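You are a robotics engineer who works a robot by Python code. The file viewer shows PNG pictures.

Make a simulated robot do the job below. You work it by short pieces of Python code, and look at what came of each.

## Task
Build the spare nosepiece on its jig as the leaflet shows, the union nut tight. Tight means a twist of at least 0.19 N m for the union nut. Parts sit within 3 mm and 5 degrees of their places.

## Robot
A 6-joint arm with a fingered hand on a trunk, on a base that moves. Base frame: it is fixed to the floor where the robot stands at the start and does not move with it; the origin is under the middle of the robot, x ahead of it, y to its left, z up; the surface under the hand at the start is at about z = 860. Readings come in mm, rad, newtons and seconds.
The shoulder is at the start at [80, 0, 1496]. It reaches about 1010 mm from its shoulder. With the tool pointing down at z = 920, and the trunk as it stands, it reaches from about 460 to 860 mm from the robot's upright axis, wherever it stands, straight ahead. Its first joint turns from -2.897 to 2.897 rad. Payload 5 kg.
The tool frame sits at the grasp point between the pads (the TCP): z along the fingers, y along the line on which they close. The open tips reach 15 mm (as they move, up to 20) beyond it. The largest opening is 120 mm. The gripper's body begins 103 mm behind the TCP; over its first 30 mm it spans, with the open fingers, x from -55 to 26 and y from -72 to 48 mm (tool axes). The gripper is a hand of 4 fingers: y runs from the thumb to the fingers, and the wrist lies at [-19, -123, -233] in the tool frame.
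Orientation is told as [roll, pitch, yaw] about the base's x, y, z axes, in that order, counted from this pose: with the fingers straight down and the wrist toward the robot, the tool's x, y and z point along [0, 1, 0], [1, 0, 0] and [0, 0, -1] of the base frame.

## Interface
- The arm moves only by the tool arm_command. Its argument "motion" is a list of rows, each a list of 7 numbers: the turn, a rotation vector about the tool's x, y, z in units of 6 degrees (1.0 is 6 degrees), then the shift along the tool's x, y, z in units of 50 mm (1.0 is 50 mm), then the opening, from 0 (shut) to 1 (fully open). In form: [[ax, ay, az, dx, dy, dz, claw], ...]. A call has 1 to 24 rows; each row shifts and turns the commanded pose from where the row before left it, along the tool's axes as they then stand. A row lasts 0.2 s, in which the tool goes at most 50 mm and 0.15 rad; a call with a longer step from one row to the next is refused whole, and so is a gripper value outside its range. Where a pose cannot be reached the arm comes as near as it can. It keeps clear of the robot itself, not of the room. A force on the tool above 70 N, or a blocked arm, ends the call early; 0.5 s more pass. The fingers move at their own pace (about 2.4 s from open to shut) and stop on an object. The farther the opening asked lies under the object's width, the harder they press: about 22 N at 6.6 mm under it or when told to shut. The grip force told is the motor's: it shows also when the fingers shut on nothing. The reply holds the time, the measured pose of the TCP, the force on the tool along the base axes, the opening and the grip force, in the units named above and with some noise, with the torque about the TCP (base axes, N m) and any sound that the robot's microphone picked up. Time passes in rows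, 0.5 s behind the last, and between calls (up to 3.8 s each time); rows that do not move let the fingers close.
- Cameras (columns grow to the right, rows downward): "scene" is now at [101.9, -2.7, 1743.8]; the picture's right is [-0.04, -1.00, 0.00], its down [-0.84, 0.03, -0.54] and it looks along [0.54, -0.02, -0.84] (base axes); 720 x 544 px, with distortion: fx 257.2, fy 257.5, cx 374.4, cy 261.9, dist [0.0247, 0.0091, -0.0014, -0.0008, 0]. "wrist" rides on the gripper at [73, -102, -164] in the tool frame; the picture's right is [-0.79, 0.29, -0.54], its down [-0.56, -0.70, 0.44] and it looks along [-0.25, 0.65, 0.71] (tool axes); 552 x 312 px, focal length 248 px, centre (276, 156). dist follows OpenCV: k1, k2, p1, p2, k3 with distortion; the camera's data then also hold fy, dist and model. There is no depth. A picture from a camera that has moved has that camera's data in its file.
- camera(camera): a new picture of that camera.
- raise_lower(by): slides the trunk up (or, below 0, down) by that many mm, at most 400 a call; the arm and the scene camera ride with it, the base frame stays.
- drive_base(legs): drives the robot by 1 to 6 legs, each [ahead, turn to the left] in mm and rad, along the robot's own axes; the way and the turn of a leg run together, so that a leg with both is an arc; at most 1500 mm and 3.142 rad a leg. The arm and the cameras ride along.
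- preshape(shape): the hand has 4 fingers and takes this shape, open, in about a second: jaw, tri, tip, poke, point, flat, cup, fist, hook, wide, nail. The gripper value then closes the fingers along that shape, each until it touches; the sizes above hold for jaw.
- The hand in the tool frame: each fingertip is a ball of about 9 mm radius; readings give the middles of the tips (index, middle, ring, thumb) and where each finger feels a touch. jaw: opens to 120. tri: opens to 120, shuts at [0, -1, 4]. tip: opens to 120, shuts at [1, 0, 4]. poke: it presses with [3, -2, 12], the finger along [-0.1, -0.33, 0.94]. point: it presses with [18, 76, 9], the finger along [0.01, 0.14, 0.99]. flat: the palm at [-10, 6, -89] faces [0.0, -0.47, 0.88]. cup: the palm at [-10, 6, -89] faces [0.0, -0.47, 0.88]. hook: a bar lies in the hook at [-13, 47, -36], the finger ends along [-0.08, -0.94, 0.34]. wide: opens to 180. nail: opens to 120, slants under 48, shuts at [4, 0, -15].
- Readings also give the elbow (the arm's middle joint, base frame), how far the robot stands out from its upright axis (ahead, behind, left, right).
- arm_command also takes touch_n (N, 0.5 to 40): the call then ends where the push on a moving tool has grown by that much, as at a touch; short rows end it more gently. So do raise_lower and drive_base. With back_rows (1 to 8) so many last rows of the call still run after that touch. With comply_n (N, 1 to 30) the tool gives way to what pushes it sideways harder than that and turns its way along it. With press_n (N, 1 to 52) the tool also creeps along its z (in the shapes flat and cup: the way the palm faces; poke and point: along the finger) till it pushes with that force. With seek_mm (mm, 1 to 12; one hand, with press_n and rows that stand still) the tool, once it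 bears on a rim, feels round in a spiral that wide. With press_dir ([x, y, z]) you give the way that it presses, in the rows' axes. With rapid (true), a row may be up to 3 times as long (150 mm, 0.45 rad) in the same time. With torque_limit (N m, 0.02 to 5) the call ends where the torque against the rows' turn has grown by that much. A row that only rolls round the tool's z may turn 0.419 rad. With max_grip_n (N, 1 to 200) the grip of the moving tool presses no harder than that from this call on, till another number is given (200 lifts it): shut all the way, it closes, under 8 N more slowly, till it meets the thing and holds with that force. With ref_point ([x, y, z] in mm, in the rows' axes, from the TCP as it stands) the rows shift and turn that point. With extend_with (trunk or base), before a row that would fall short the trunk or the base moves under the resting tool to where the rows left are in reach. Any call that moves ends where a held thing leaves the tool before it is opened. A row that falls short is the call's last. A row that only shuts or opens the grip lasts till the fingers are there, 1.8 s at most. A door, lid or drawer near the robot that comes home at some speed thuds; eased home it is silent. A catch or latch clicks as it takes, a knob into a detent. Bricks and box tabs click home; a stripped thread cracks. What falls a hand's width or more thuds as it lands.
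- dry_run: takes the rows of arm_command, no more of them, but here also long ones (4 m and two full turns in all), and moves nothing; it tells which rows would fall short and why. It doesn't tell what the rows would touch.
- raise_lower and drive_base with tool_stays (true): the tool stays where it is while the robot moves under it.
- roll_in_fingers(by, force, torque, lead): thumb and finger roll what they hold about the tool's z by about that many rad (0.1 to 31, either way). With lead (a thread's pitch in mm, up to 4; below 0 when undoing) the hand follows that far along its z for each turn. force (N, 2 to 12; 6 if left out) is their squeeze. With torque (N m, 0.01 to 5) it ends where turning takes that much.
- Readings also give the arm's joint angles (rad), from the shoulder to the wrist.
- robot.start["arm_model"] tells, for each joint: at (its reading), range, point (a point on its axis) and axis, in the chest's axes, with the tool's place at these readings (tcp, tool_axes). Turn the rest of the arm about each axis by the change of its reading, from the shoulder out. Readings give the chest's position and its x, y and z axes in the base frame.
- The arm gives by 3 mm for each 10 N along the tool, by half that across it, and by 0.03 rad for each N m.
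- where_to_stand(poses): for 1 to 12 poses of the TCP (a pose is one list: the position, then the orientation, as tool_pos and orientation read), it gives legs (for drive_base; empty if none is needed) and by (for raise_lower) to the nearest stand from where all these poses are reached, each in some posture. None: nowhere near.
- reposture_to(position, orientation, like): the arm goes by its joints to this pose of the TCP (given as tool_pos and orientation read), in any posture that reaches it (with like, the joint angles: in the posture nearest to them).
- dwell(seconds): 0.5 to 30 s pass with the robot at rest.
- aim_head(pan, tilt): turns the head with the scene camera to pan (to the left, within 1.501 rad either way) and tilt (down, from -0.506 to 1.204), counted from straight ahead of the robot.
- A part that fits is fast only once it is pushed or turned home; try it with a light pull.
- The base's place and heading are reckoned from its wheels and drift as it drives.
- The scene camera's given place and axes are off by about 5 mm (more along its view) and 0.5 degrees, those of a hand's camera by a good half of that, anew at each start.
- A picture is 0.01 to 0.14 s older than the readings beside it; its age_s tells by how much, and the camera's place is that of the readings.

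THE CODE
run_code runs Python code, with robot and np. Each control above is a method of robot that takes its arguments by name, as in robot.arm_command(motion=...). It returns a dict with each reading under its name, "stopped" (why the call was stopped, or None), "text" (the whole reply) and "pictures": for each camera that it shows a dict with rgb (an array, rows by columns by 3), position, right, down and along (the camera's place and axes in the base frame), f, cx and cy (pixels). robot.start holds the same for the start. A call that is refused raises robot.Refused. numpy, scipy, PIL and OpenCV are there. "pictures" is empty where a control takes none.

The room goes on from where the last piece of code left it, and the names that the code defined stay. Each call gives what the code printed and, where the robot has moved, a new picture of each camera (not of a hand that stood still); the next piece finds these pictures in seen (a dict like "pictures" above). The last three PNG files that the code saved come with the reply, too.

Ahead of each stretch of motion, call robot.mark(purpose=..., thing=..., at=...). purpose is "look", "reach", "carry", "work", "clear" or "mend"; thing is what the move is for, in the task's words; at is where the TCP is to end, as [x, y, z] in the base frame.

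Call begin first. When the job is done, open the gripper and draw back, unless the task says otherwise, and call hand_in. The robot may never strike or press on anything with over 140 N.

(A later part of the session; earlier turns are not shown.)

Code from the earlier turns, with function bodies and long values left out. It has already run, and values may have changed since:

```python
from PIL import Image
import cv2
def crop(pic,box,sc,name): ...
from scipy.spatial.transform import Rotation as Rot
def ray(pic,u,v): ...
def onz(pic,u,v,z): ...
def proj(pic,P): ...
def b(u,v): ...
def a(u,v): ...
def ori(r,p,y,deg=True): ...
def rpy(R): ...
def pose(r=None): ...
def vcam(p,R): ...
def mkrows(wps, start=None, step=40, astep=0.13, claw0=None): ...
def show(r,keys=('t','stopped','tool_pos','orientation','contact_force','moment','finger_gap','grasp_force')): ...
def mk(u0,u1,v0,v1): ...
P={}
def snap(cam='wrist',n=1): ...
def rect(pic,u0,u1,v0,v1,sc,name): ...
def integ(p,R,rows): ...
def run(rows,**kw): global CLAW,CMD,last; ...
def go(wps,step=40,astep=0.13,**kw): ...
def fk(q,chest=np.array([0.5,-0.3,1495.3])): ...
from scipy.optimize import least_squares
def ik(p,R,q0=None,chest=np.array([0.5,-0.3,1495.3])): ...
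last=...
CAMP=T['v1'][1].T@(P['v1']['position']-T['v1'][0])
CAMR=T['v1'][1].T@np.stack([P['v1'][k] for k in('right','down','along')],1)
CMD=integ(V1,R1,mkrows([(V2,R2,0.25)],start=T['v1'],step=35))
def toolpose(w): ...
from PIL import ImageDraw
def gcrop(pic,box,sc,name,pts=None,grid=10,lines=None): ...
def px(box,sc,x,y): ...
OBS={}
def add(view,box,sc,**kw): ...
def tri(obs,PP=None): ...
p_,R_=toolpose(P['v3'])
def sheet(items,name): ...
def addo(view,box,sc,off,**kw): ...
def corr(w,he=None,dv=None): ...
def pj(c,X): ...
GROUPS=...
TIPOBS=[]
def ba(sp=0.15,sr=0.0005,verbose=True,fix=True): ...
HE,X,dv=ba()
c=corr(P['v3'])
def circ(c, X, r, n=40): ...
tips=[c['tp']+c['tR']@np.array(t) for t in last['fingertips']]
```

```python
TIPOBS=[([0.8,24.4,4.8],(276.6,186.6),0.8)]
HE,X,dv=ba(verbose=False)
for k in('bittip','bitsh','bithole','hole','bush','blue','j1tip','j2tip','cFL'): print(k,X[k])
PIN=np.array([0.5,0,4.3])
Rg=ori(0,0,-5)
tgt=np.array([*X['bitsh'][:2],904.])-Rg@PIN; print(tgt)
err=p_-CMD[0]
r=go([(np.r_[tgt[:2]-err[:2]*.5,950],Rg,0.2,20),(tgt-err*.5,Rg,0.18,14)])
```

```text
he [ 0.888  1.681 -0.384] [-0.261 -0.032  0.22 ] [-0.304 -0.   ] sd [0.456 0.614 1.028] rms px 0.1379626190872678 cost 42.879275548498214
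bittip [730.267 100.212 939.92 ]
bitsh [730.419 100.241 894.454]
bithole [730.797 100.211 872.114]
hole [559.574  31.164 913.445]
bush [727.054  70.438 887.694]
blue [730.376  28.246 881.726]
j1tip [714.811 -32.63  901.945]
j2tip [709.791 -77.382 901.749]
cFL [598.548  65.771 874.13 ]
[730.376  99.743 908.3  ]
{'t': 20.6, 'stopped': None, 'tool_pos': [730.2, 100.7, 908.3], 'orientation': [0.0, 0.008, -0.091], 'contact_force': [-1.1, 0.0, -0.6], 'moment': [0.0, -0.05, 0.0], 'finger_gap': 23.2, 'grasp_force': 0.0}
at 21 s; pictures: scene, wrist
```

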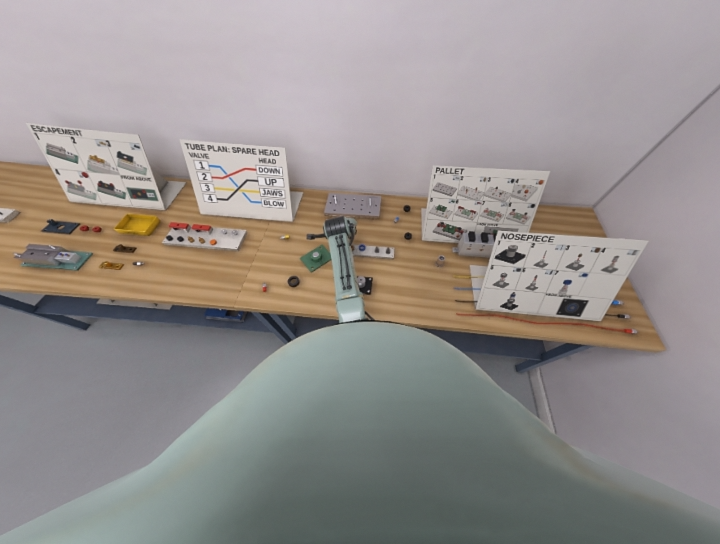

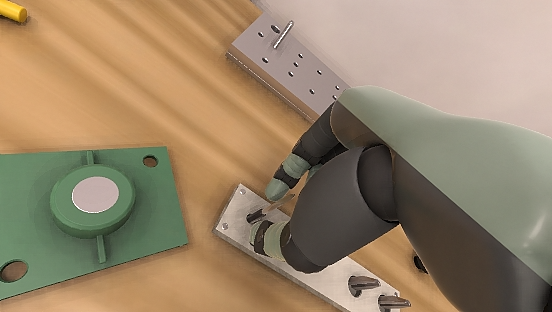

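```python
P['v4']=seen['wrist']; c=corr(P['v4']); print(c['tp'],rpy(c['tR']),last['fingertips'])
tips=[c['tp']+c['tR']@np.array(t) for t in last['fingertips']]
gcrop(P['v4'],(205,160,325,270),10,'a.png',lines=[circ(c,tips[0],9),circ(c,tips[3],9)],pts=pj(c,np.array([X[k] for k in('bittip','bitsh','bithole','rFL','rNL','rcFL','rcNL')])))
print(c['tR'].T@(X['bitsh']-c['tp']))
```

```text
[729.847 100.834 908.58 ] [ 0.001  0.006 -0.09 ] [[2.0, 19.8, 5.1], [-11.1, -4.0, -55.4], [-32.6, -7.7, -64.8], [-0.1, -20.6, 3.0]]
[-0.548  0.704 14.123]
at 21 s; pictures: a.png
```

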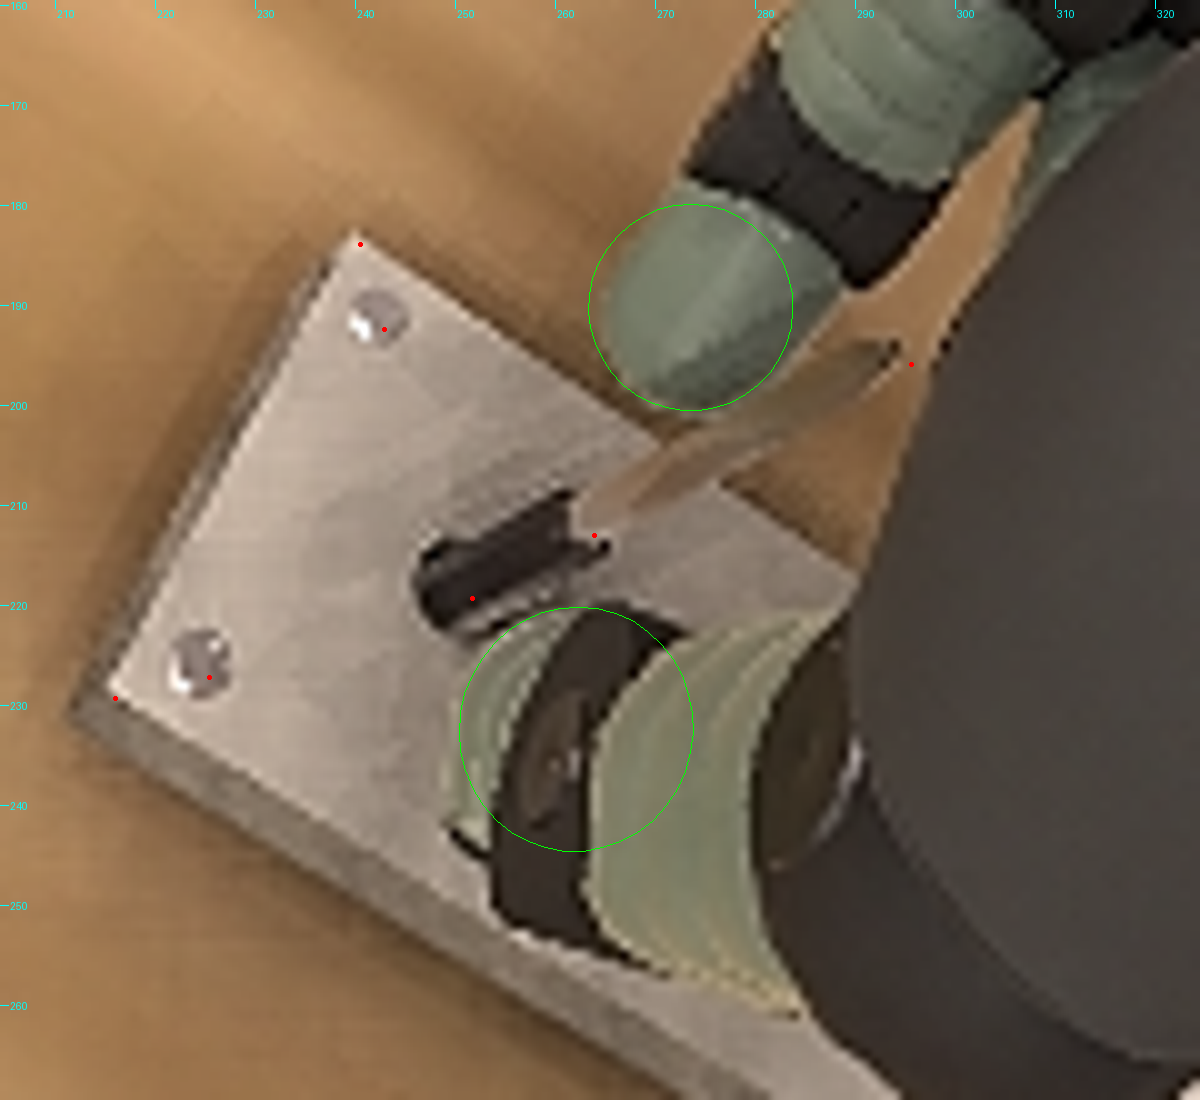

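```python
add('v4',(205,160),10,rFL=(379,317),rNL=(200,664),bittip=(902,345),bitsh=(588,523),bithole=(462,588),rcFL=(355,232),rcNL=(107,688))
pred=lambda v,ks: pj(corr(P[v]),np.array([X[k] for k in ks]))
gcrop(P['v4'],(0,0,350,312),4,'a.png',grid=20,pts=pred('v4',[k for k in X if k[0] in 'pg']))
HE,X,dv=ba(verbose=False,sp=.3,sr=.001); print(dv)
c=corr(P['v4'],HE,dv['v4']); print(c['tR'].T@(X['bitsh']-c['tp']),X['bitsh'],X['hole'])
```

```text
he [ 0.223  1.304 -0.559] [-0.244  0.032  0.239] [0.01 0.  ] sd [0.638 0.847 1.19 ] rms px 0.13020551049539833 cost 42.890744108680124
{'v1': array([ 0.107,  0.16 ,  0.083,  0.   , -0.   ,  0.   ]), 'v2': array([0.241, 0.417, 0.051, 0.001, 0.   , 0.001]), 'v3': array([ 0.083,  0.341, -0.147,  0.   ,  0.001, -0.001]), 'v4': array([-0.433, -0.534, -0.107, -0.   , -0.   ,  0.   ]), 'w0': array([-0.028, -0.2  ,  0.21 , -0.001, -0.001, -0.   ]), 'w1': array([-0.032, -0.218, -0.083, -0.   ,  0.   , -0.   ])}
[ 0.383  0.883 13.843] [730.25  100.617 894.626] [559.247  31.37  914.003]
at 21 s; pictures: a.png
```

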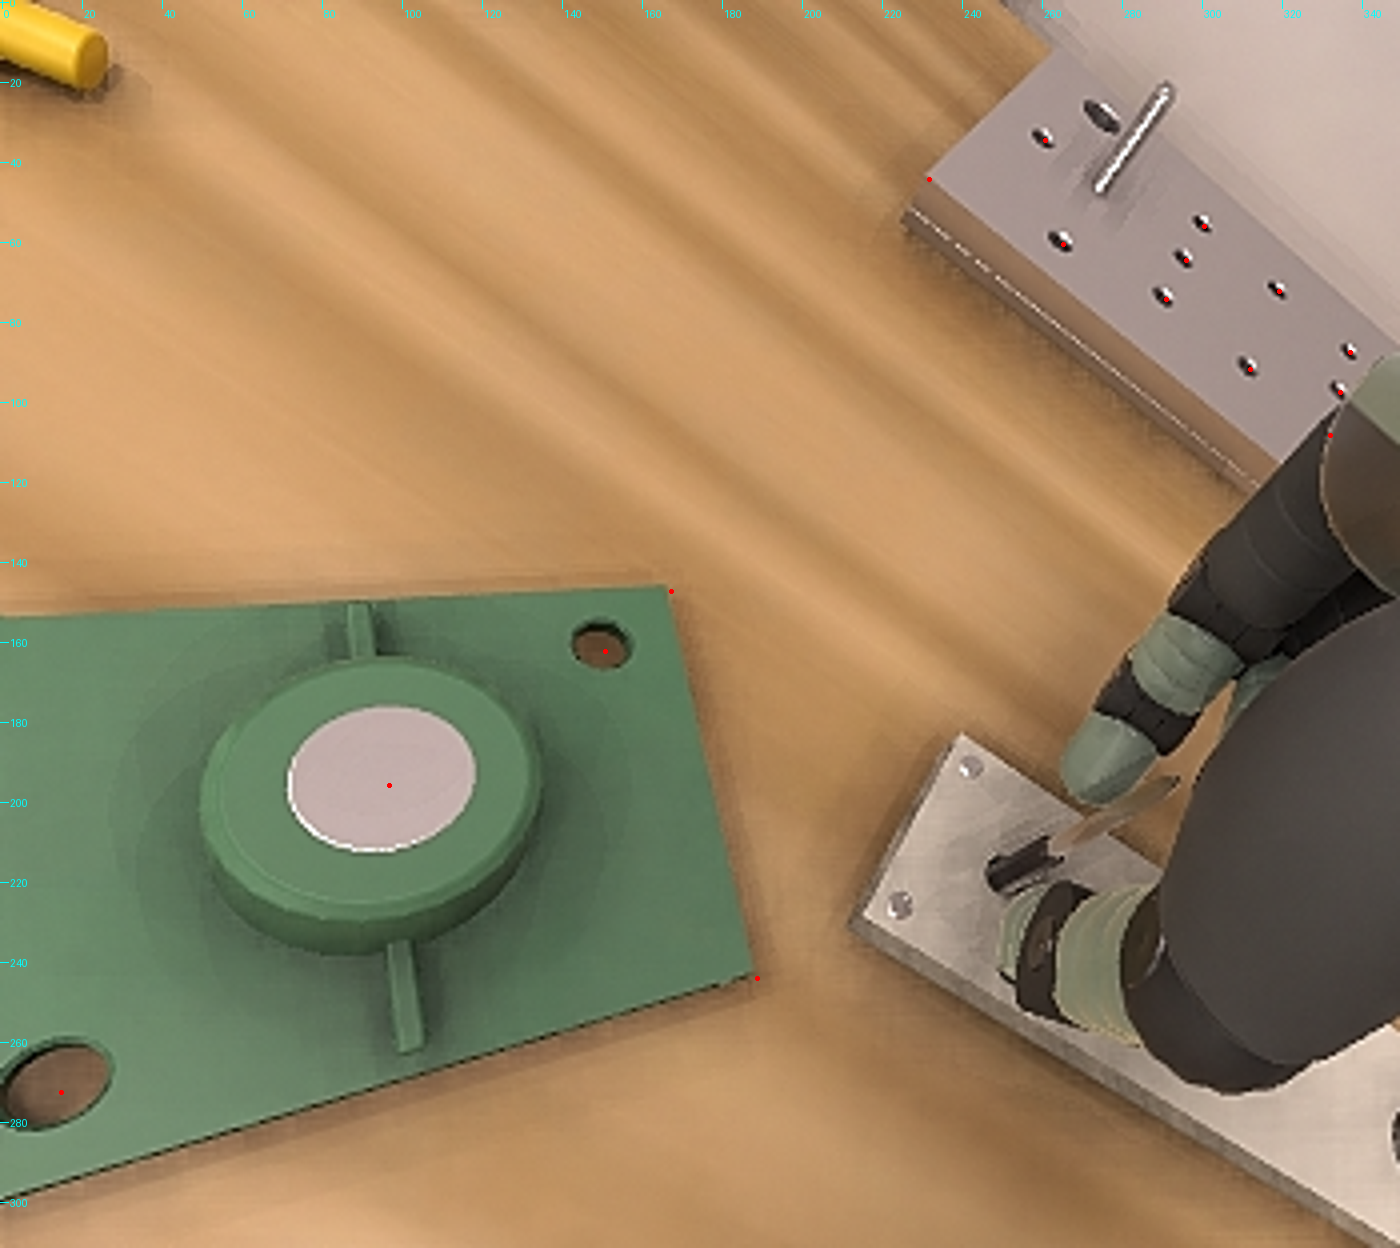

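```python
add('v4',(0,0),4,g2=(667,586),g3=(753,972),gh2=(601,645),gc=(381,779),p1=(1043,137),p2=(1061,240),p3=(1203,222),p4=(1184,257),p5=(1163,295),p6=(1277,289),p7=(1248,365),p8=(1350,349),pc=(926,176))
HE,X,dv=ba(verbose=False,sp=.4,sr=.001)
c=corr(P['v4'],HE,dv['v4']); print(c['tR'].T@(X['bitsh']-c['tp']),X['bitsh'],X['hole'])
r=run([[0,0,0,0,0.6/50,0,0.1],[0,0,0,0,0,0,0.0]],max_grip_n=10); print(r['text'])
```

```text
he [ 0.159  1.378 -0.444] [-0.227  0.061  0.227] [-0.006 -0.   ] sd [0.708 0.952 1.267] rms px 0.12939990699025006 cost 45.11459861079737
[ 0.705  0.572 13.424] [730.055 100.763 894.728] [559.294  31.524 913.819]
t: 22.9
tool_pos: [732.2, 99.9, 909.1]
orientation: [0.0, 0.008, -0.091]
contact_force: [-0.3, -0.1, -0.5]
moment: [0.01, -0.01, 0.02]
finger_gap: 3.6
grasp_force: 8.3
shape: tip
fingertips: [[3.4, 8.0, 4.0], [-10.8, -4.3, -63.3], [-31.9, -8.0, -73.0], [-0.8, -9.9, 3.1]]
touch: [[1.6, 2.7, 4.2], -, -, [0.3, -1.5, 2.9]]
joint angles: [-0.171, 0.4, 0.0, 1.302, -0.176, -1.084, 0.293]
elbow: [271.1, 33.0, 1136.8]
joints allow a turn about the tool's z of: [1.396, -1.571]
trunk travel left (down, up): [-775.0, 65.0]
robot x, y, heading: [0.1, -1.3, -0.001]
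stands out: [783.0, 296.0, 338.0, 338.0]
chest position: [0.4, -0.4, 1496.2]
chest axes: [[1.0, 0.0, -0.0001], [0.0, 1.0, 0.0], [0.0001, 0.0, 1.0]]
head pan, tilt: [-0.04, 0.998]
at 23 s; pictures: scene, wrist
```

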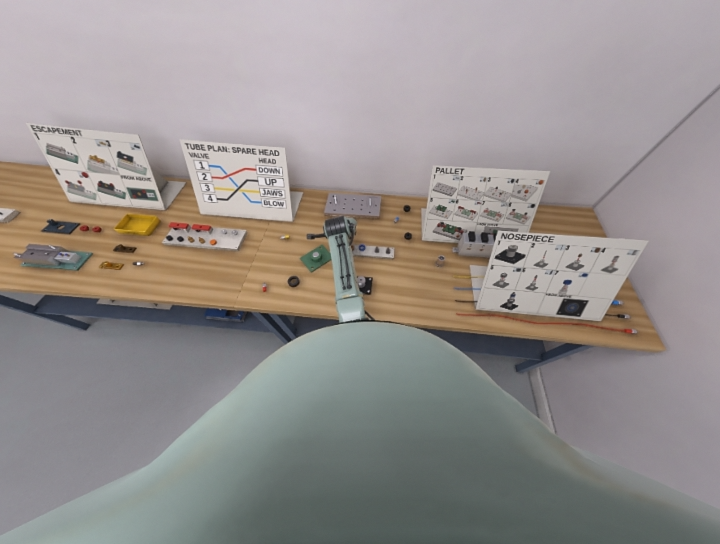

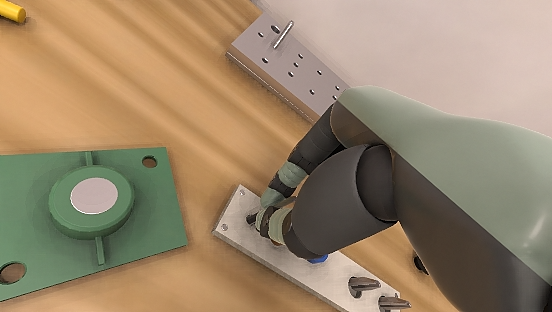

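```python
P['v5']=seen['wrist']
robot.mark(purpose='carry',thing='bit',at=[559,31,945])
p0_=CMD[0].copy()
r=go([(p0_+[0,0,24],Rg,0,8),(p0_+[-25,-10,62],Rg,0,24),((600,47,985),Rg,0,35),((559,30.5,980),Rg,0,22)]); print(r['fingertips'],r.get('touch'))
```

```text
{'t': 25.8, 'stopped': None, 'tool_pos': [562.1, 29.7, 979.9], 'orientation': [0.0, 0.006, -0.091], 'contact_force': [0.6, -0.1, -1.1], 'moment': [0.03, 0.02, 0.0], 'finger_gap': 2.3, 'grasp_force': 3.9}
[[2.1, 9.0, 5.3], [-10.5, -3.1, -66.8], [-33.0, -5.8, -75.9], [-0.8, -9.9, 3.1]] [[-0.1, 1.8, 4.3], None, None, [0.0, -1.7, 3.8]]
at 26 s; pictures: scene, wrist
```

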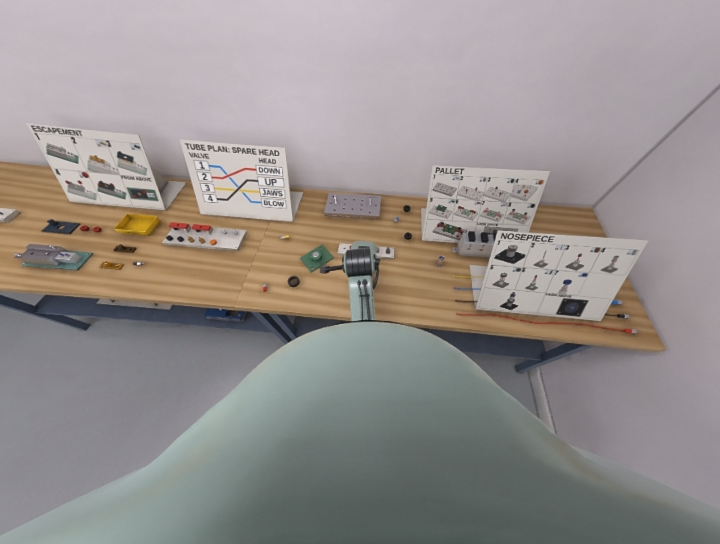

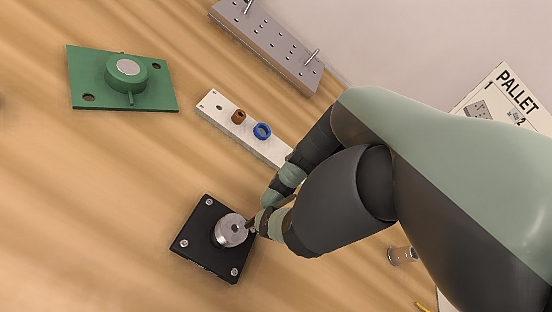

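```python
P['v6']=seen['wrist']; c=corr(P['v6']); print(c['tp'],rpy(c['tR']),CMD[0])
bitline=[c['tp']+c['tR']@np.array([0.95,0.6,z]) for z in(14.5,30,48)]
gcrop(P['v6'],(170,170,300,290),10,'a.png',pts=pj(c,np.array([X[k] for k in('jFL','jFR','hole','cFL','cFR')]+bitline)))
gcrop(P['v5'],(205,160,325,270),10,'b.png')
```

```text
[560.884  30.009 979.189] [ 0.001  0.004 -0.089] [559.   30.5 980. ]
at 26 s; pictures: a.png, b.png
```

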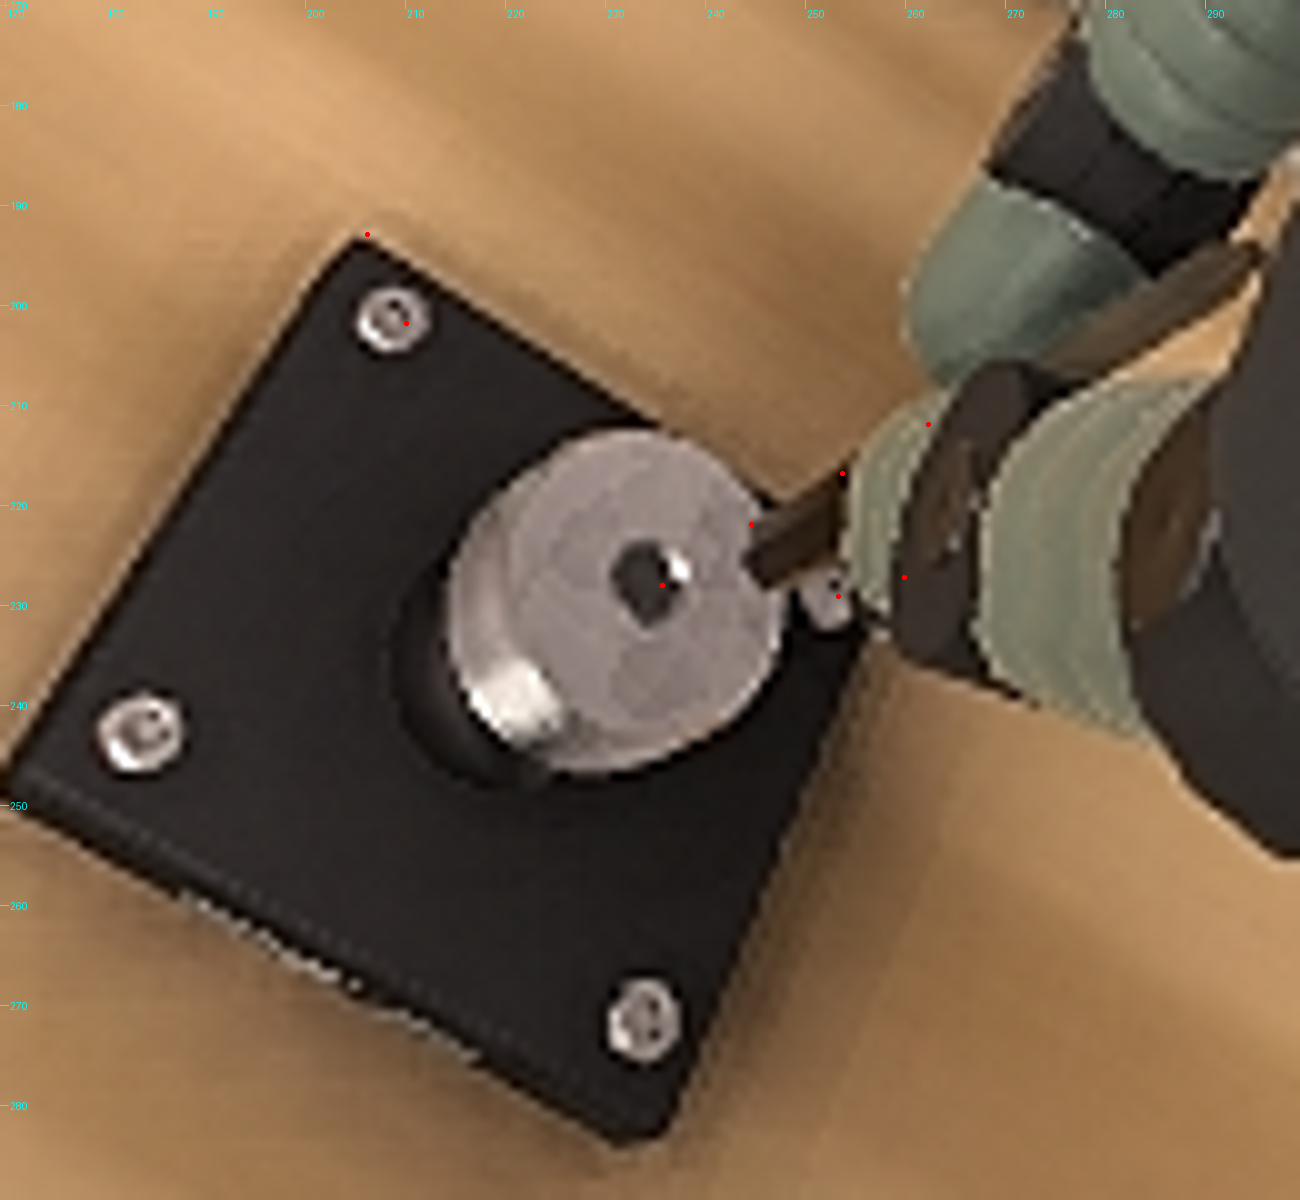

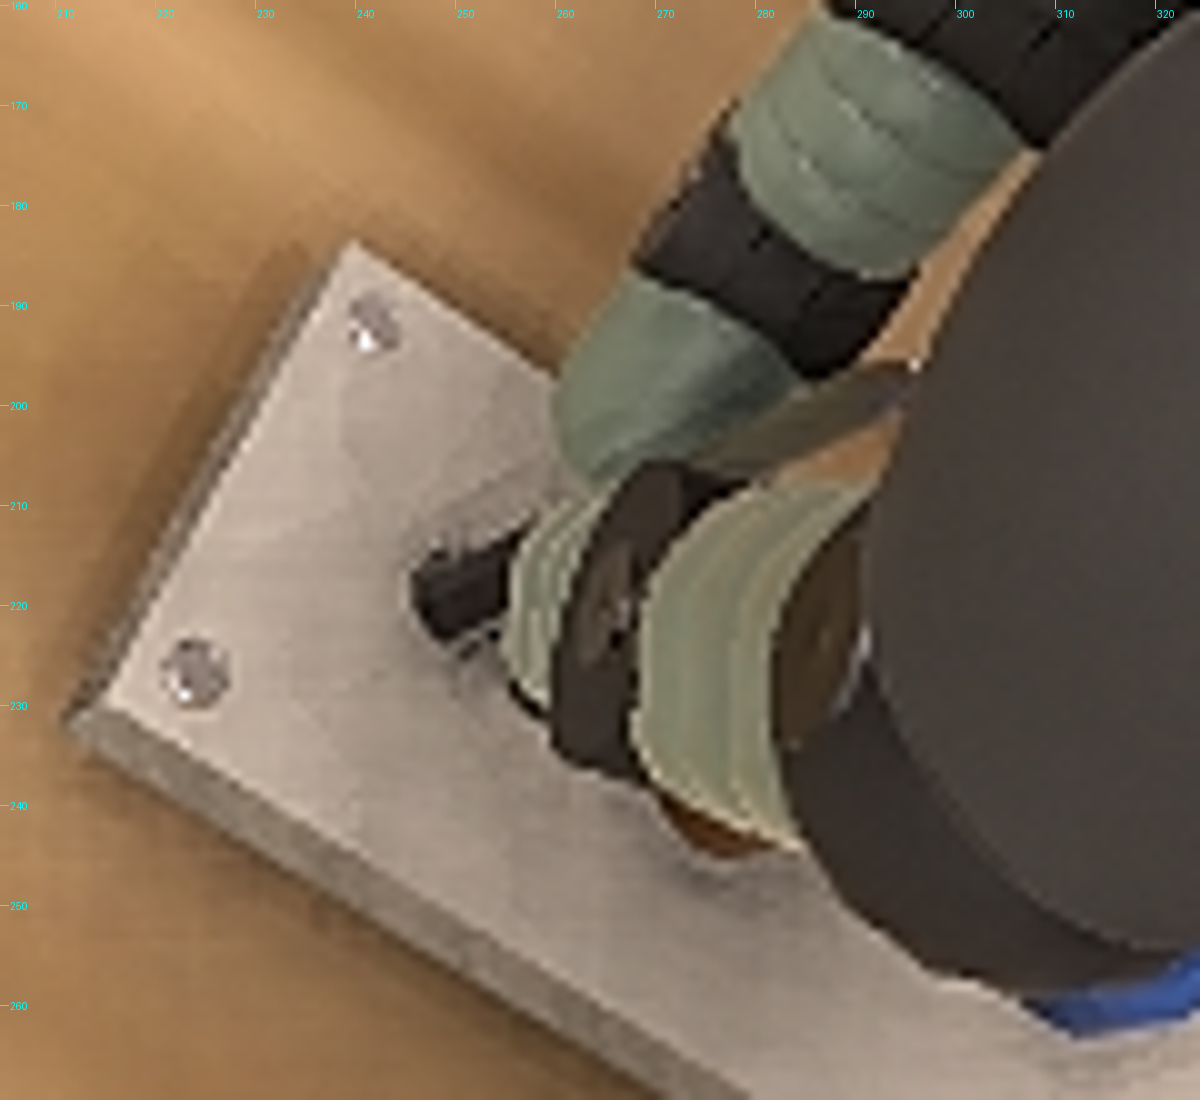

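```python
add('v6',(170,170),10,jFL=(393,320),jFR=(826,596),jNL=(141,733),jNR=(644,1020),hole=(651,582),cFL=(358,233))
gcrop(P['v6'],(60,0,340,170),5,'a.png',pts=pred('v6',[k for k in X if k[0] in 'pgrb']))
HE,X,dv=ba(verbose=False,sp=.4,sr=.001); print(dv['v6'])
for k in('hole','jFL','jFR','jNL','jNR'): print(k,X[k])
c=corr(P['v6'],HE,dv['v6']); print('hole in tool',c['tR'].T@(X['hole']-c['tp']))
def toolcam(he=None):
    he=HE if he is None else he
    M=Rot.from_rotvec(he[3:6]).as_matrix()@CAMR
    return dict(position=CAMP+he[:3],right=M[:,0],down=M[:,1],along=M[:,2],f=247.8,cx=276+he[6],cy=156+he[6])
tc=toolcam()
for z in(42,44,46,48,50): print('bottom',onz(tc,246.3,224.4,z))
for z in(-33,-32,-31,-30): print('top',onz(tc,295.3,193.9,z))
c4=corr(P['v4'],HE,dv['v4']); print(c4['tR'].T@(X['bittip']-c4['tp']),c4['tR'].T@(X['bithole']-c4['tp']))
def sample(rgb,uv):
    return cv2.remap(rgb.astype(np.float32),uv[...,0].astype(np.float32),uv[...,1].astype(np.float32),cv2.INTER_CUBIC)
def topview(c,cen,z,half,sc=20):
    g=np.arange(-half,half,1/sc); A,B=np.meshgrid(g,g)
    Xs=np.stack([cen[0]-B,cen[1]-A,np.full_like(A,z)],-1)
    uv=pj(c,Xs.reshape(-1,3)).reshape(*A.shape,2)
    return Image.fromarray(sample(c['rgb'],uv).clip(0,255).astype(np.uint8))
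def tops(items,name,half=20,sc=14,rings=()):
    ims=[]
    for c_,cen,z in items:
        im=topview(c_,cen,z,half,sc); d=ImageDraw.Draw(im); m=half*sc
        d.line([m-6,m,m+6,m],fill='red'); d.line([m,m-6,m,m+6],fill='red')
        for r_ in rings: d.ellipse([m-r_*sc,m-r_*sc,m+r_*sc,m+r_*sc],outline='lime')
        ims.append(im)
    S=Image.new('RGB',(sum(i.width for i in ims),ims[0].height))
    for i,im in enumerate(ims): S.paste(im,(i*im.width,0))
    S.save(name)
cc=lambda v: corr(P[v],HE,dv.get(v))
tops([(cc(v),X['hole'],X['hole'][2]) for v in('v1','v2','v6')],'b.png',rings=(4.5,16))
```

```text
he [ 0.248  1.596 -0.302] [-0.242  0.083  0.24 ] [-0.192 -0.   ] sd [0.706 0.957 1.279] rms px 0.12775497952361678 cost 47.63289845165777
[-0.036 -0.406  0.165 -0.    -0.    -0.   ]
hole [559.935  31.653 912.092]
jFL [589.746  59.018 875.843]
jFR [582.16   -2.408 875.877]
jNL [538.144  65.619 875.865]
jNR [530.558   4.28  875.875]
hole in tool [ 1.889 -0.816 67.268]
bottom [ 0.536 -3.401 42.   ]
bottom [-0.164 -2.452 44.   ]
bottom [-0.863 -1.503 46.   ]
bottom [-1.562 -0.555 48.   ]
bottom [-2.261  0.394 50.   ]
top [  0.92    0.089 -33.   ]
top [  0.374   0.86  -32.   ]
top [ -0.171   1.631 -31.   ]
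top [ -0.717   2.402 -30.   ]
[  0.661   0.549 -31.745] [ 0.792  1.209 35.996]
at 26 s; pictures: a.png, b.png
```

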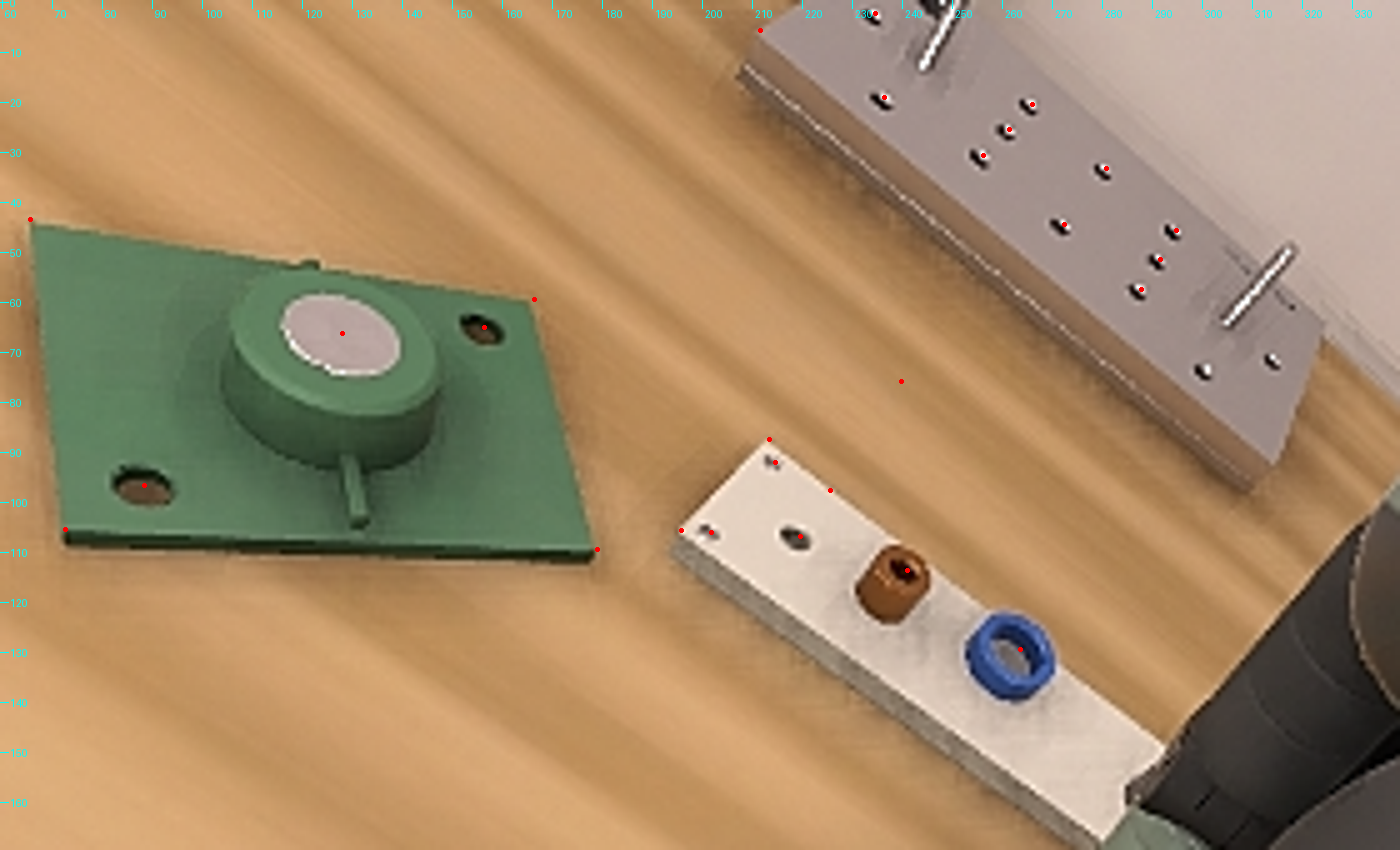

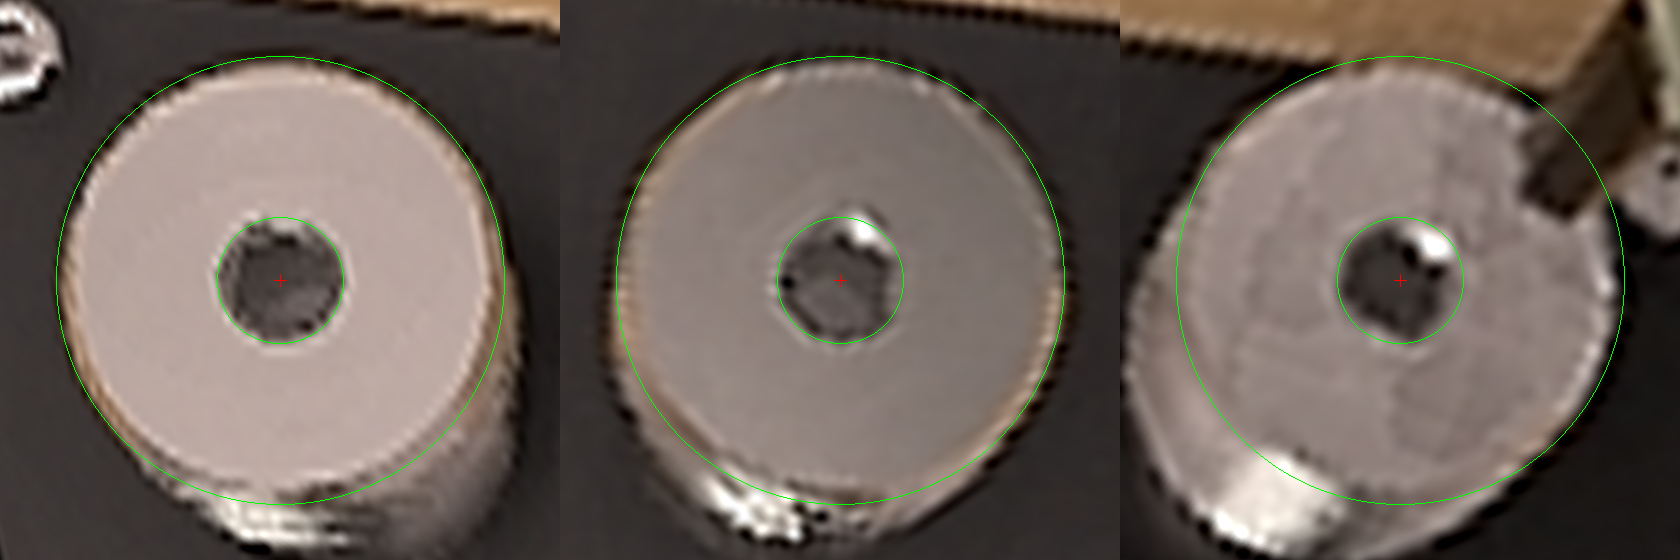

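```python
def minrot(a,b):
    a=a/np.linalg.norm(a); b=b/np.linalg.norm(b); v=np.cross(a,b); n=np.linalg.norm(v)
    return np.eye(3) if n<1e-9 else Rot.from_rotvec(v/n*np.arctan2(n,a@b)).as_matrix()
def aim(c,ptool,target,dtool=None,dyaw=0):
    # commanded pose that brings tool point ptool to target, dtool straight down; c = corrected view at the present pose
    Q=np.eye(3) if dtool is None else minrot(c['tR']@np.array(dtool,float),np.array([0,0,-1.]))
    Q=Rot.from_euler('z',dyaw,degrees=True).as_matrix()@Q
    pn=np.array(target,float)-Q@c['tR']@np.array(ptool,float)
    return CMD[0]+(pn-c['tp']),Q@CMD[1]
J=X['hole'].copy(); J[:2]=[560.0,31.65]
BB=np.array([-0.8,-1.3,46])
pn,Rn=aim(c,BB,J+[0,0,4],[-0.015,-0.028,1]); print(pn,rpy(Rn))
r=go([(pn,Rn,0,6)]); print(r['fingertips'],r.get('touch'))
```

```text
[558.174  32.655 962.763] [ 0.014 -0.032 -0.087]
{'t': 26.8, 'stopped': None, 'tool_pos': [558.3, 30.5, 963.7], 'orientation': [0.008, -0.033, -0.092], 'contact_force': [-0.2, -0.5, -0.5], 'moment': [-0.01, 0.01, -0.04], 'finger_gap': 2.3, 'grasp_force': 4.4}
[[2.1, 9.0, 5.3], [-11.1, -2.8, -65.6], [-32.3, -5.3, -74.5], [-0.8, -9.9, 3.1]] [[-0.5, 1.7, 4.1], None, None, [-0.7, -1.9, 3.7]]
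at 27 s; pictures: scene, wrist
```

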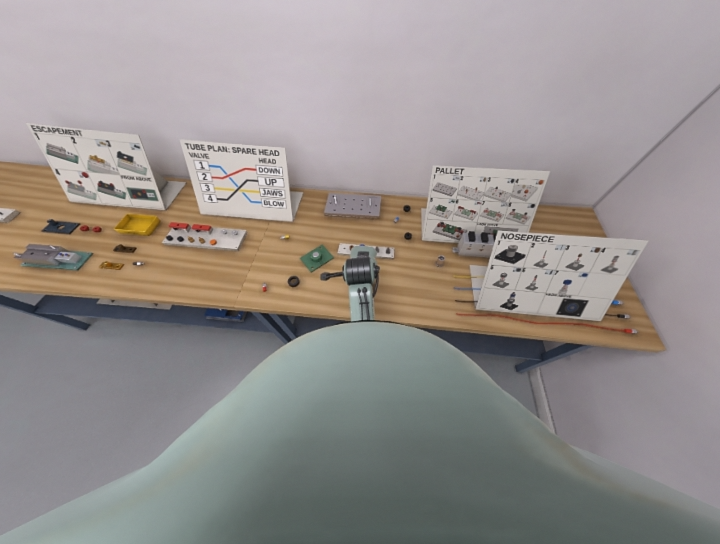

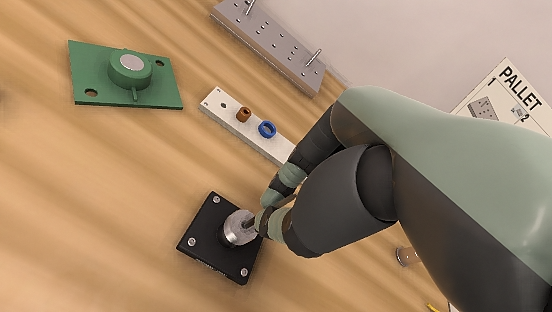

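```python
JK=['jFL','jFR','jNL','jNR']
def relock(w,keys=JK,win=6,verbose=True):
    # refine this view's translation from the bright jig screws
    c=corr(w); g=w['rgb'].astype(float).mean(2); obs=[];ks=[]
    for k in keys:
        u,v=pj(c,X[k])[0]
        if not(win<u<551-win and win<v<311-win): continue
        for it in range(3):
            yy,xx=np.mgrid[int(round(v))-win-1:int(round(v))+win+2,int(round(u))-win-1:int(round(u))+win+2]
            yy=yy.clip(0,311);xx=xx.clip(0,551)
            m=((g[yy,xx]>85)&((xx-u)**2+(yy-v)**2<win**2)).astype(np.uint8)
            if m.sum()<8: break
            hull=cv2.convexHull(np.stack([xx[m>0],yy[m>0]],1).astype(np.float32)); M=cv2.moments(hull)
            u,v=M['m10']/M['m00'],M['m01']/M['m00']
        else: obs.append((u,v)); ks.append(k)
    obs=np.array(obs); XX=np.array([X[k] for k in ks]); sv=np.array([.7]*3+[.001]*3)
    o=least_squares(lambda x:np.r_[x,((pj(corr(w,HE,x*sv),XX)-obs)/.25).ravel()],np.zeros(6),loss='soft_l1')
    c2=corr(w,HE,o.x*sv)
    if verbose: print('relock',ks,(o.x*sv)[:3],(pj(c2,XX)-obs).round(1).tolist())
    return c2
def ring(c,cen,r,z=None,n=48,a0=0,a1=360):
    t=np.radians(np.linspace(a0,a1,n)); cen=np.array(cen,float)
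    return pj(c,np.stack([cen[0]+r*np.cos(t),cen[1]+r*np.sin(t),np.full(n,cen[2] if z is None else z)],1))
P['v7']=seen['wrist']; c=relock(P['v7'],['jFL','jNL','jNR']); print(c['tp'],rpy(c['tR']))
B=c['tp']+c['tR']@BB; print(B,B-J)
gcrop(P['v7'],(205,185,305,265),13,'a.png',lines=[ring(c,J,4.5),ring(c,J,15.3),ring(c,B,3.2)])
```

```text
relock ['jFL', 'jNL', 'jNR'] [-0.369 -0.072 -0.988] [[-0.9, 1.4], [0.2, -0.1], [0.0, -0.1]]
[558.376  32.343 962.201] [ 0.01  -0.034 -0.088]
[558.598  31.976 916.177] [-1.402  0.326  4.085]
at 27 s; pictures: a.png
```

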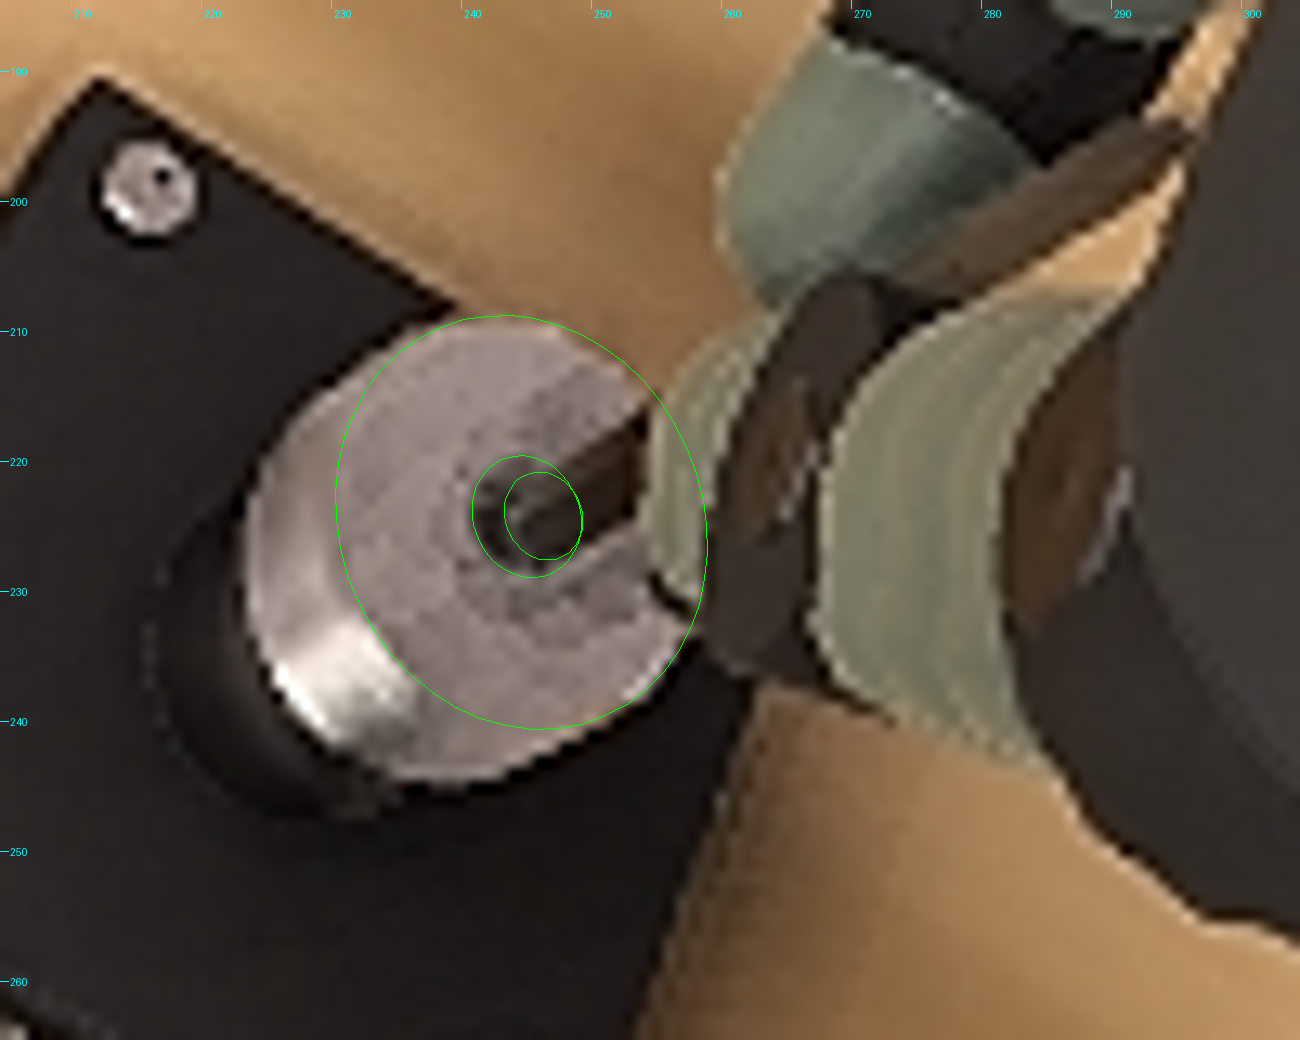

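```python
TRK=JK+['cFL','rFL','rNL','rFR','rNR','rcFL','rcNL','rcFR','rcNR','g1','g2','g3','g4','gh1','gh2','gc']+['p%d'%i for i in range(1,11)]
HAND=np.array([[552,110],[345,78],[265,140],[252,200],[238,235],[245,270],[300,295],[330,275],[400,230],[440,312],[552,312]],np.float32)
def unp(c,uv,z):
    d=c['along']+((uv[...,0]-c['cx'])/c['f'])[...,None]*c['right']+((uv[...,1]-c['cy'])/c['f'])[...,None]*c['down']
    return c['position']+d*((z-c['position'][2])/d[...,2])[...,None]
def track(c,keys=None,h=7,srch=4,minncc=0.85,excl=()):
    out={}
    for k in keys or TRK:
        if k not in X or k in excl: continue
        if (X[k]-c['position'])@c['along']<50: continue
        u,v=pj(c,X[k])[0]
        if not(h+srch<u<551-h-srch and h+srch<v<311-h-srch): continue
        if cv2.pointPolygonTest(HAND,(float(u),float(v)),True)>-3: continue
        dn=(X[k]-c['position']); dist=np.linalg.norm(dn); dn/=dist
        def sc_(vv):
            e=X[k]-cc(vv)['position']; n=np.linalg.norm(e); return np.arccos(np.clip(e@dn/n,-1,1))+0.5*abs(np.log(n/dist))
        best=None
        for ref in sorted([vv for vv in OBS[k] if vv in dv],key=sc_)[:2]:
            cr=cc(ref); up=4
            g=np.arange(-h*up,h*up+1)/up; A,B=np.meshgrid(g,g)
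            uvr=pj(cr,unp(c,np.stack([u+A,v+B],-1),X[k][2]).reshape(-1,3)).reshape(*A.shape,2)+(np.array(OBS[k][ref])-pj(cr,X[k])[0])
            if uvr[...,0].min()<0 or uvr[...,1].min()<0 or uvr[...,0].max()>551 or uvr[...,1].max()>311: continue
            tpl=cv2.GaussianBlur(sample(cr['rgb'],uvr).mean(2),(0,0),2.5)
            g=np.arange(-(h+srch)*up,(h+srch)*up+1)/up; A,B=np.meshgrid(g,g)
            im=cv2.GaussianBlur(sample(c['rgb'],np.stack([u+A,v+B],-1)).mean(2),(0,0),2.5)
            m=cv2.matchTemplate(im,tpl,cv2.TM_CCOEFF_NORMED); iy,ix=np.unravel_index(m.argmax(),m.shape)
            if not(0<ix<m.shape[1]-1 and 0<iy<m.shape[0]-1): continue
            q=lambda a_,b_,c_:0.5*(a_-c_)/(a_-2*b_+c_)
            uv=(u+(ix+q(*m[iy,ix-1:ix+2]))/up-srch,v+(iy+q(*m[iy-1:iy+2,ix]))/up-srch)
            if m.max()>minncc and(best is None or m.max()>best[0]): best=(m.max(),uv)
        if best: out[k]=best[1]
    return out
def relock(w,verbose=True,name=None,**kw):
    ob=track(corr(w),**kw); ks=list(ob)
    if not ks: print('no features'); return corr(w)
    obs=np.array([ob[k] for k in ks]); XX=np.array([X[k] for k in ks]); sv=np.array([.7]*3+[.001]*3)
    o=least_squares(lambda x:np.r_[x,((pj(corr(w,HE,x*sv),XX)-obs)/.25).ravel()],np.zeros(6),loss='soft_l1')
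    c2=corr(w,HE,o.x*sv); res=pj(c2,XX)-obs
    if verbose: print('relock',len(ks),(o.x*sv)[:3],(o.x*sv)[3:]*1e3,'rms',np.sqrt((res**2).mean()).round(2),{k:e.round(1).tolist() for k,e in zip(ks,res) if k[0] in'jc' or abs(e).max()>.6})
    if name:
        P[name]=w
        for k,e in zip(ks,res):
            if abs(e).max()<0.9: OBS[k][name]=ob[k]
        dv[name]=o.x*sv
    return c2
ob=track(cc('v6'),[k for k in TRK if 'v6' not in OBS.get(k,{})])
for k in ob: OBS[k]['v6']=ob[k]
print(list(ob))
c=relock(P['v7'],name='v7')
HE,X,dv=ba(verbose=False,sp=.5,sr=.001); print(dv['v7'])
J=np.r_[(np.mean([X[k] for k in JK],0)[:2]+X['hole'][:2])/2,X['hole'][2]]; print(J)
c=cc('v7'); tc=toolcam(); BB=onz(tc,246.3,224.4,46); B=c['tp']+c['tR']@BB; print(BB,B-J)
gcrop(P['v7'],(205,185,305,265),13,'a.png',lines=[ring(c,J,4.5),ring(c,J,15.3),ring(c,B,3.2)])
```

```text
['rFL', 'rNL', 'rcFL', 'rcNL', 'g1', 'g2', 'g3', 'g4', 'gh1', 'gh2', 'gc', 'p2', 'p3', 'p4', 'p5', 'p6', 'p7', 'p8', 'p9', 'p10']
relock 23 [-0.844  0.012  0.438] [ 0.563 -0.109 -0.469] rms 0.24 {'jFL': [-0.1, -0.1], 'jNL': [0.1, 0.0], 'cFL': [-0.0, 0.1], 'g3': [0.8, 0.2], 'g4': [1.0, -0.1]}
he [ 0.321  1.222 -0.423] [-0.301  0.126  0.218] [-0.32  0.  ] sd [0.776 1.025 1.354] rms px 0.1543703998584811 cost 75.57296091786216
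[-0.536 -0.033  0.243  0.     0.    -0.   ]
[559.897  31.822 912.797]
[-0.818 -1.598 46.   ] [-1.765  0.222  4.601]
at 27 s; pictures: a.png
```

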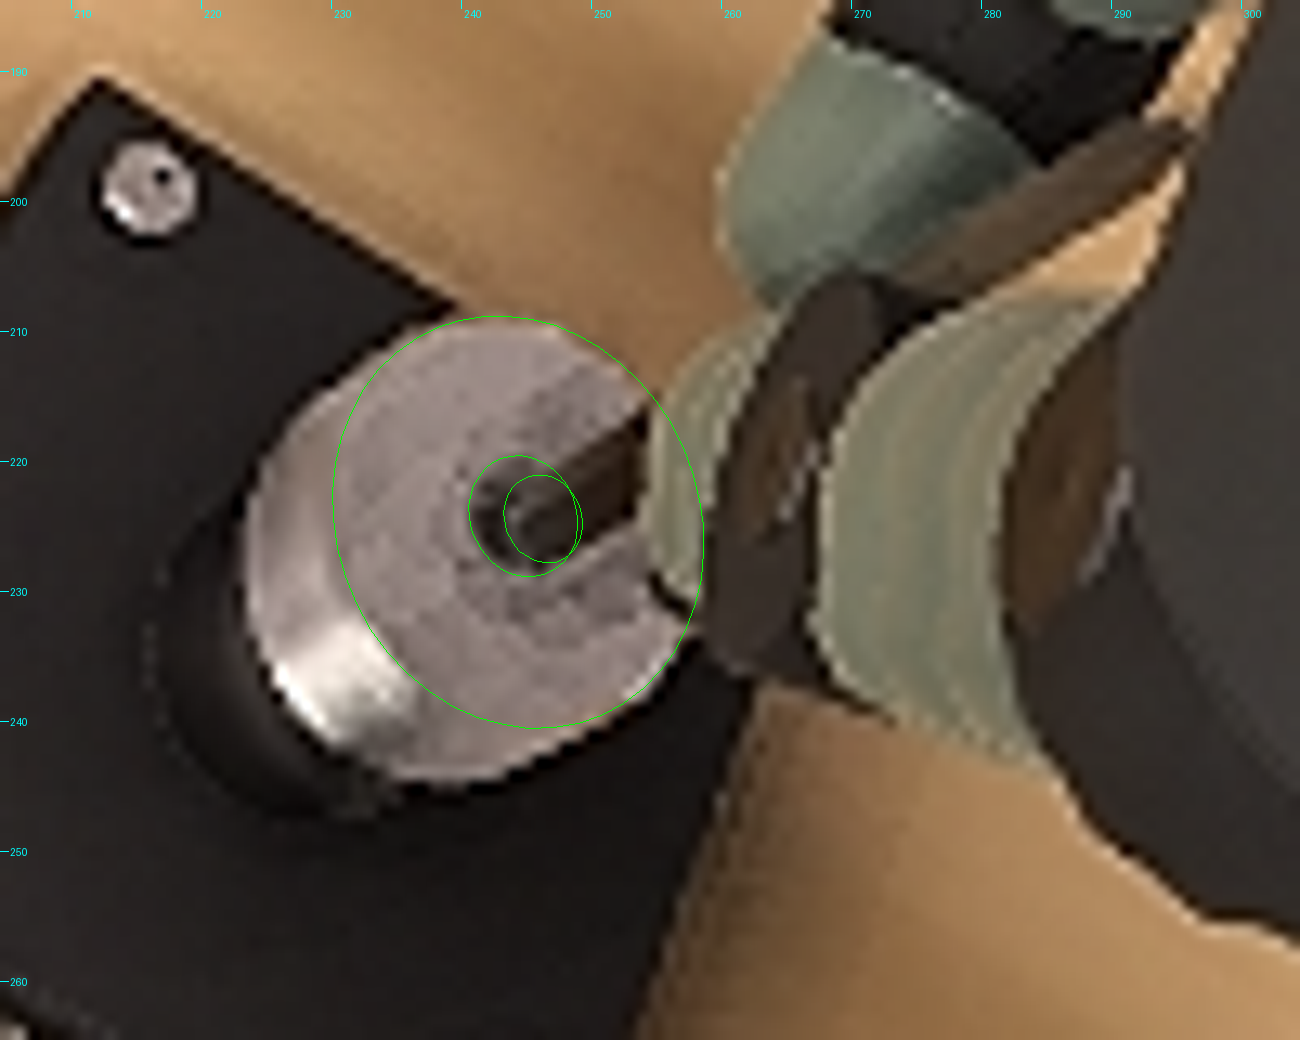

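```python
pn,Rn=aim(c,BB,J+[0,0,2.5])
r=go([(pn,Rn,0,3),(pn+[0,0,-30],Rn,0,3)],touch_n=2.5); print(r['text'])
```

```text
resync
{'t': 28.5, 'stopped': "stopped in row 6: the force on the tool changed by as much as was asked; the commanded pose now lies on the row's line, as far along as the tool got", 'tool_pos': [559.5, 32.8, 952.7], 'orientation': [0.01, -0.033, -0.092], 'contact_force': [0.0, 0.7, 0.3], 'moment': [-0.02, -0.01, -0.01], 'finger_gap': 2.2, 'grasp_force': 6.2}
t: 28.5
tool_pos: [559.5, 32.8, 952.7]
orientation: [0.01, -0.033, -0.092]
contact_force: [0.0, 0.7, 0.3]
moment: [-0.02, -0.01, -0.01]
finger_gap: 2.2
grasp_force: 6.2
shape: tip
fingertips: [[3.6, 6.5, 3.9], [-10.7, -3.5, -67.4], [-33.5, -4.8, -77.4], [-0.6, -8.1, 1.4]]
joint angles: [-0.066, -0.047, 0.0, 2.011, -0.094, -1.29, 0.154]
elbow: [99.3, 0.3, 1088.3]
joints allow a turn about the tool's z of: [1.396, -1.92]
trunk travel left (down, up): [-775.0, 65.0]
robot x, y, heading: [0.1, -1.3, -0.001]
stands out: [608.0, 296.0, 338.0, 338.0]
chest position: [0.1, -0.4, 1496.2]
chest axes: [[1.0, 0.0, 0.0001], [0.0, 1.0, 0.0], [-0.0001, 0.0, 1.0]]
head pan, tilt: [-0.04, 0.998]
stopped in row 6: the force on the tool changed by as much as was asked; the commanded pose now lies on the row's line, as far along as the tool got
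at 29 s; pictures: scene, wrist
```

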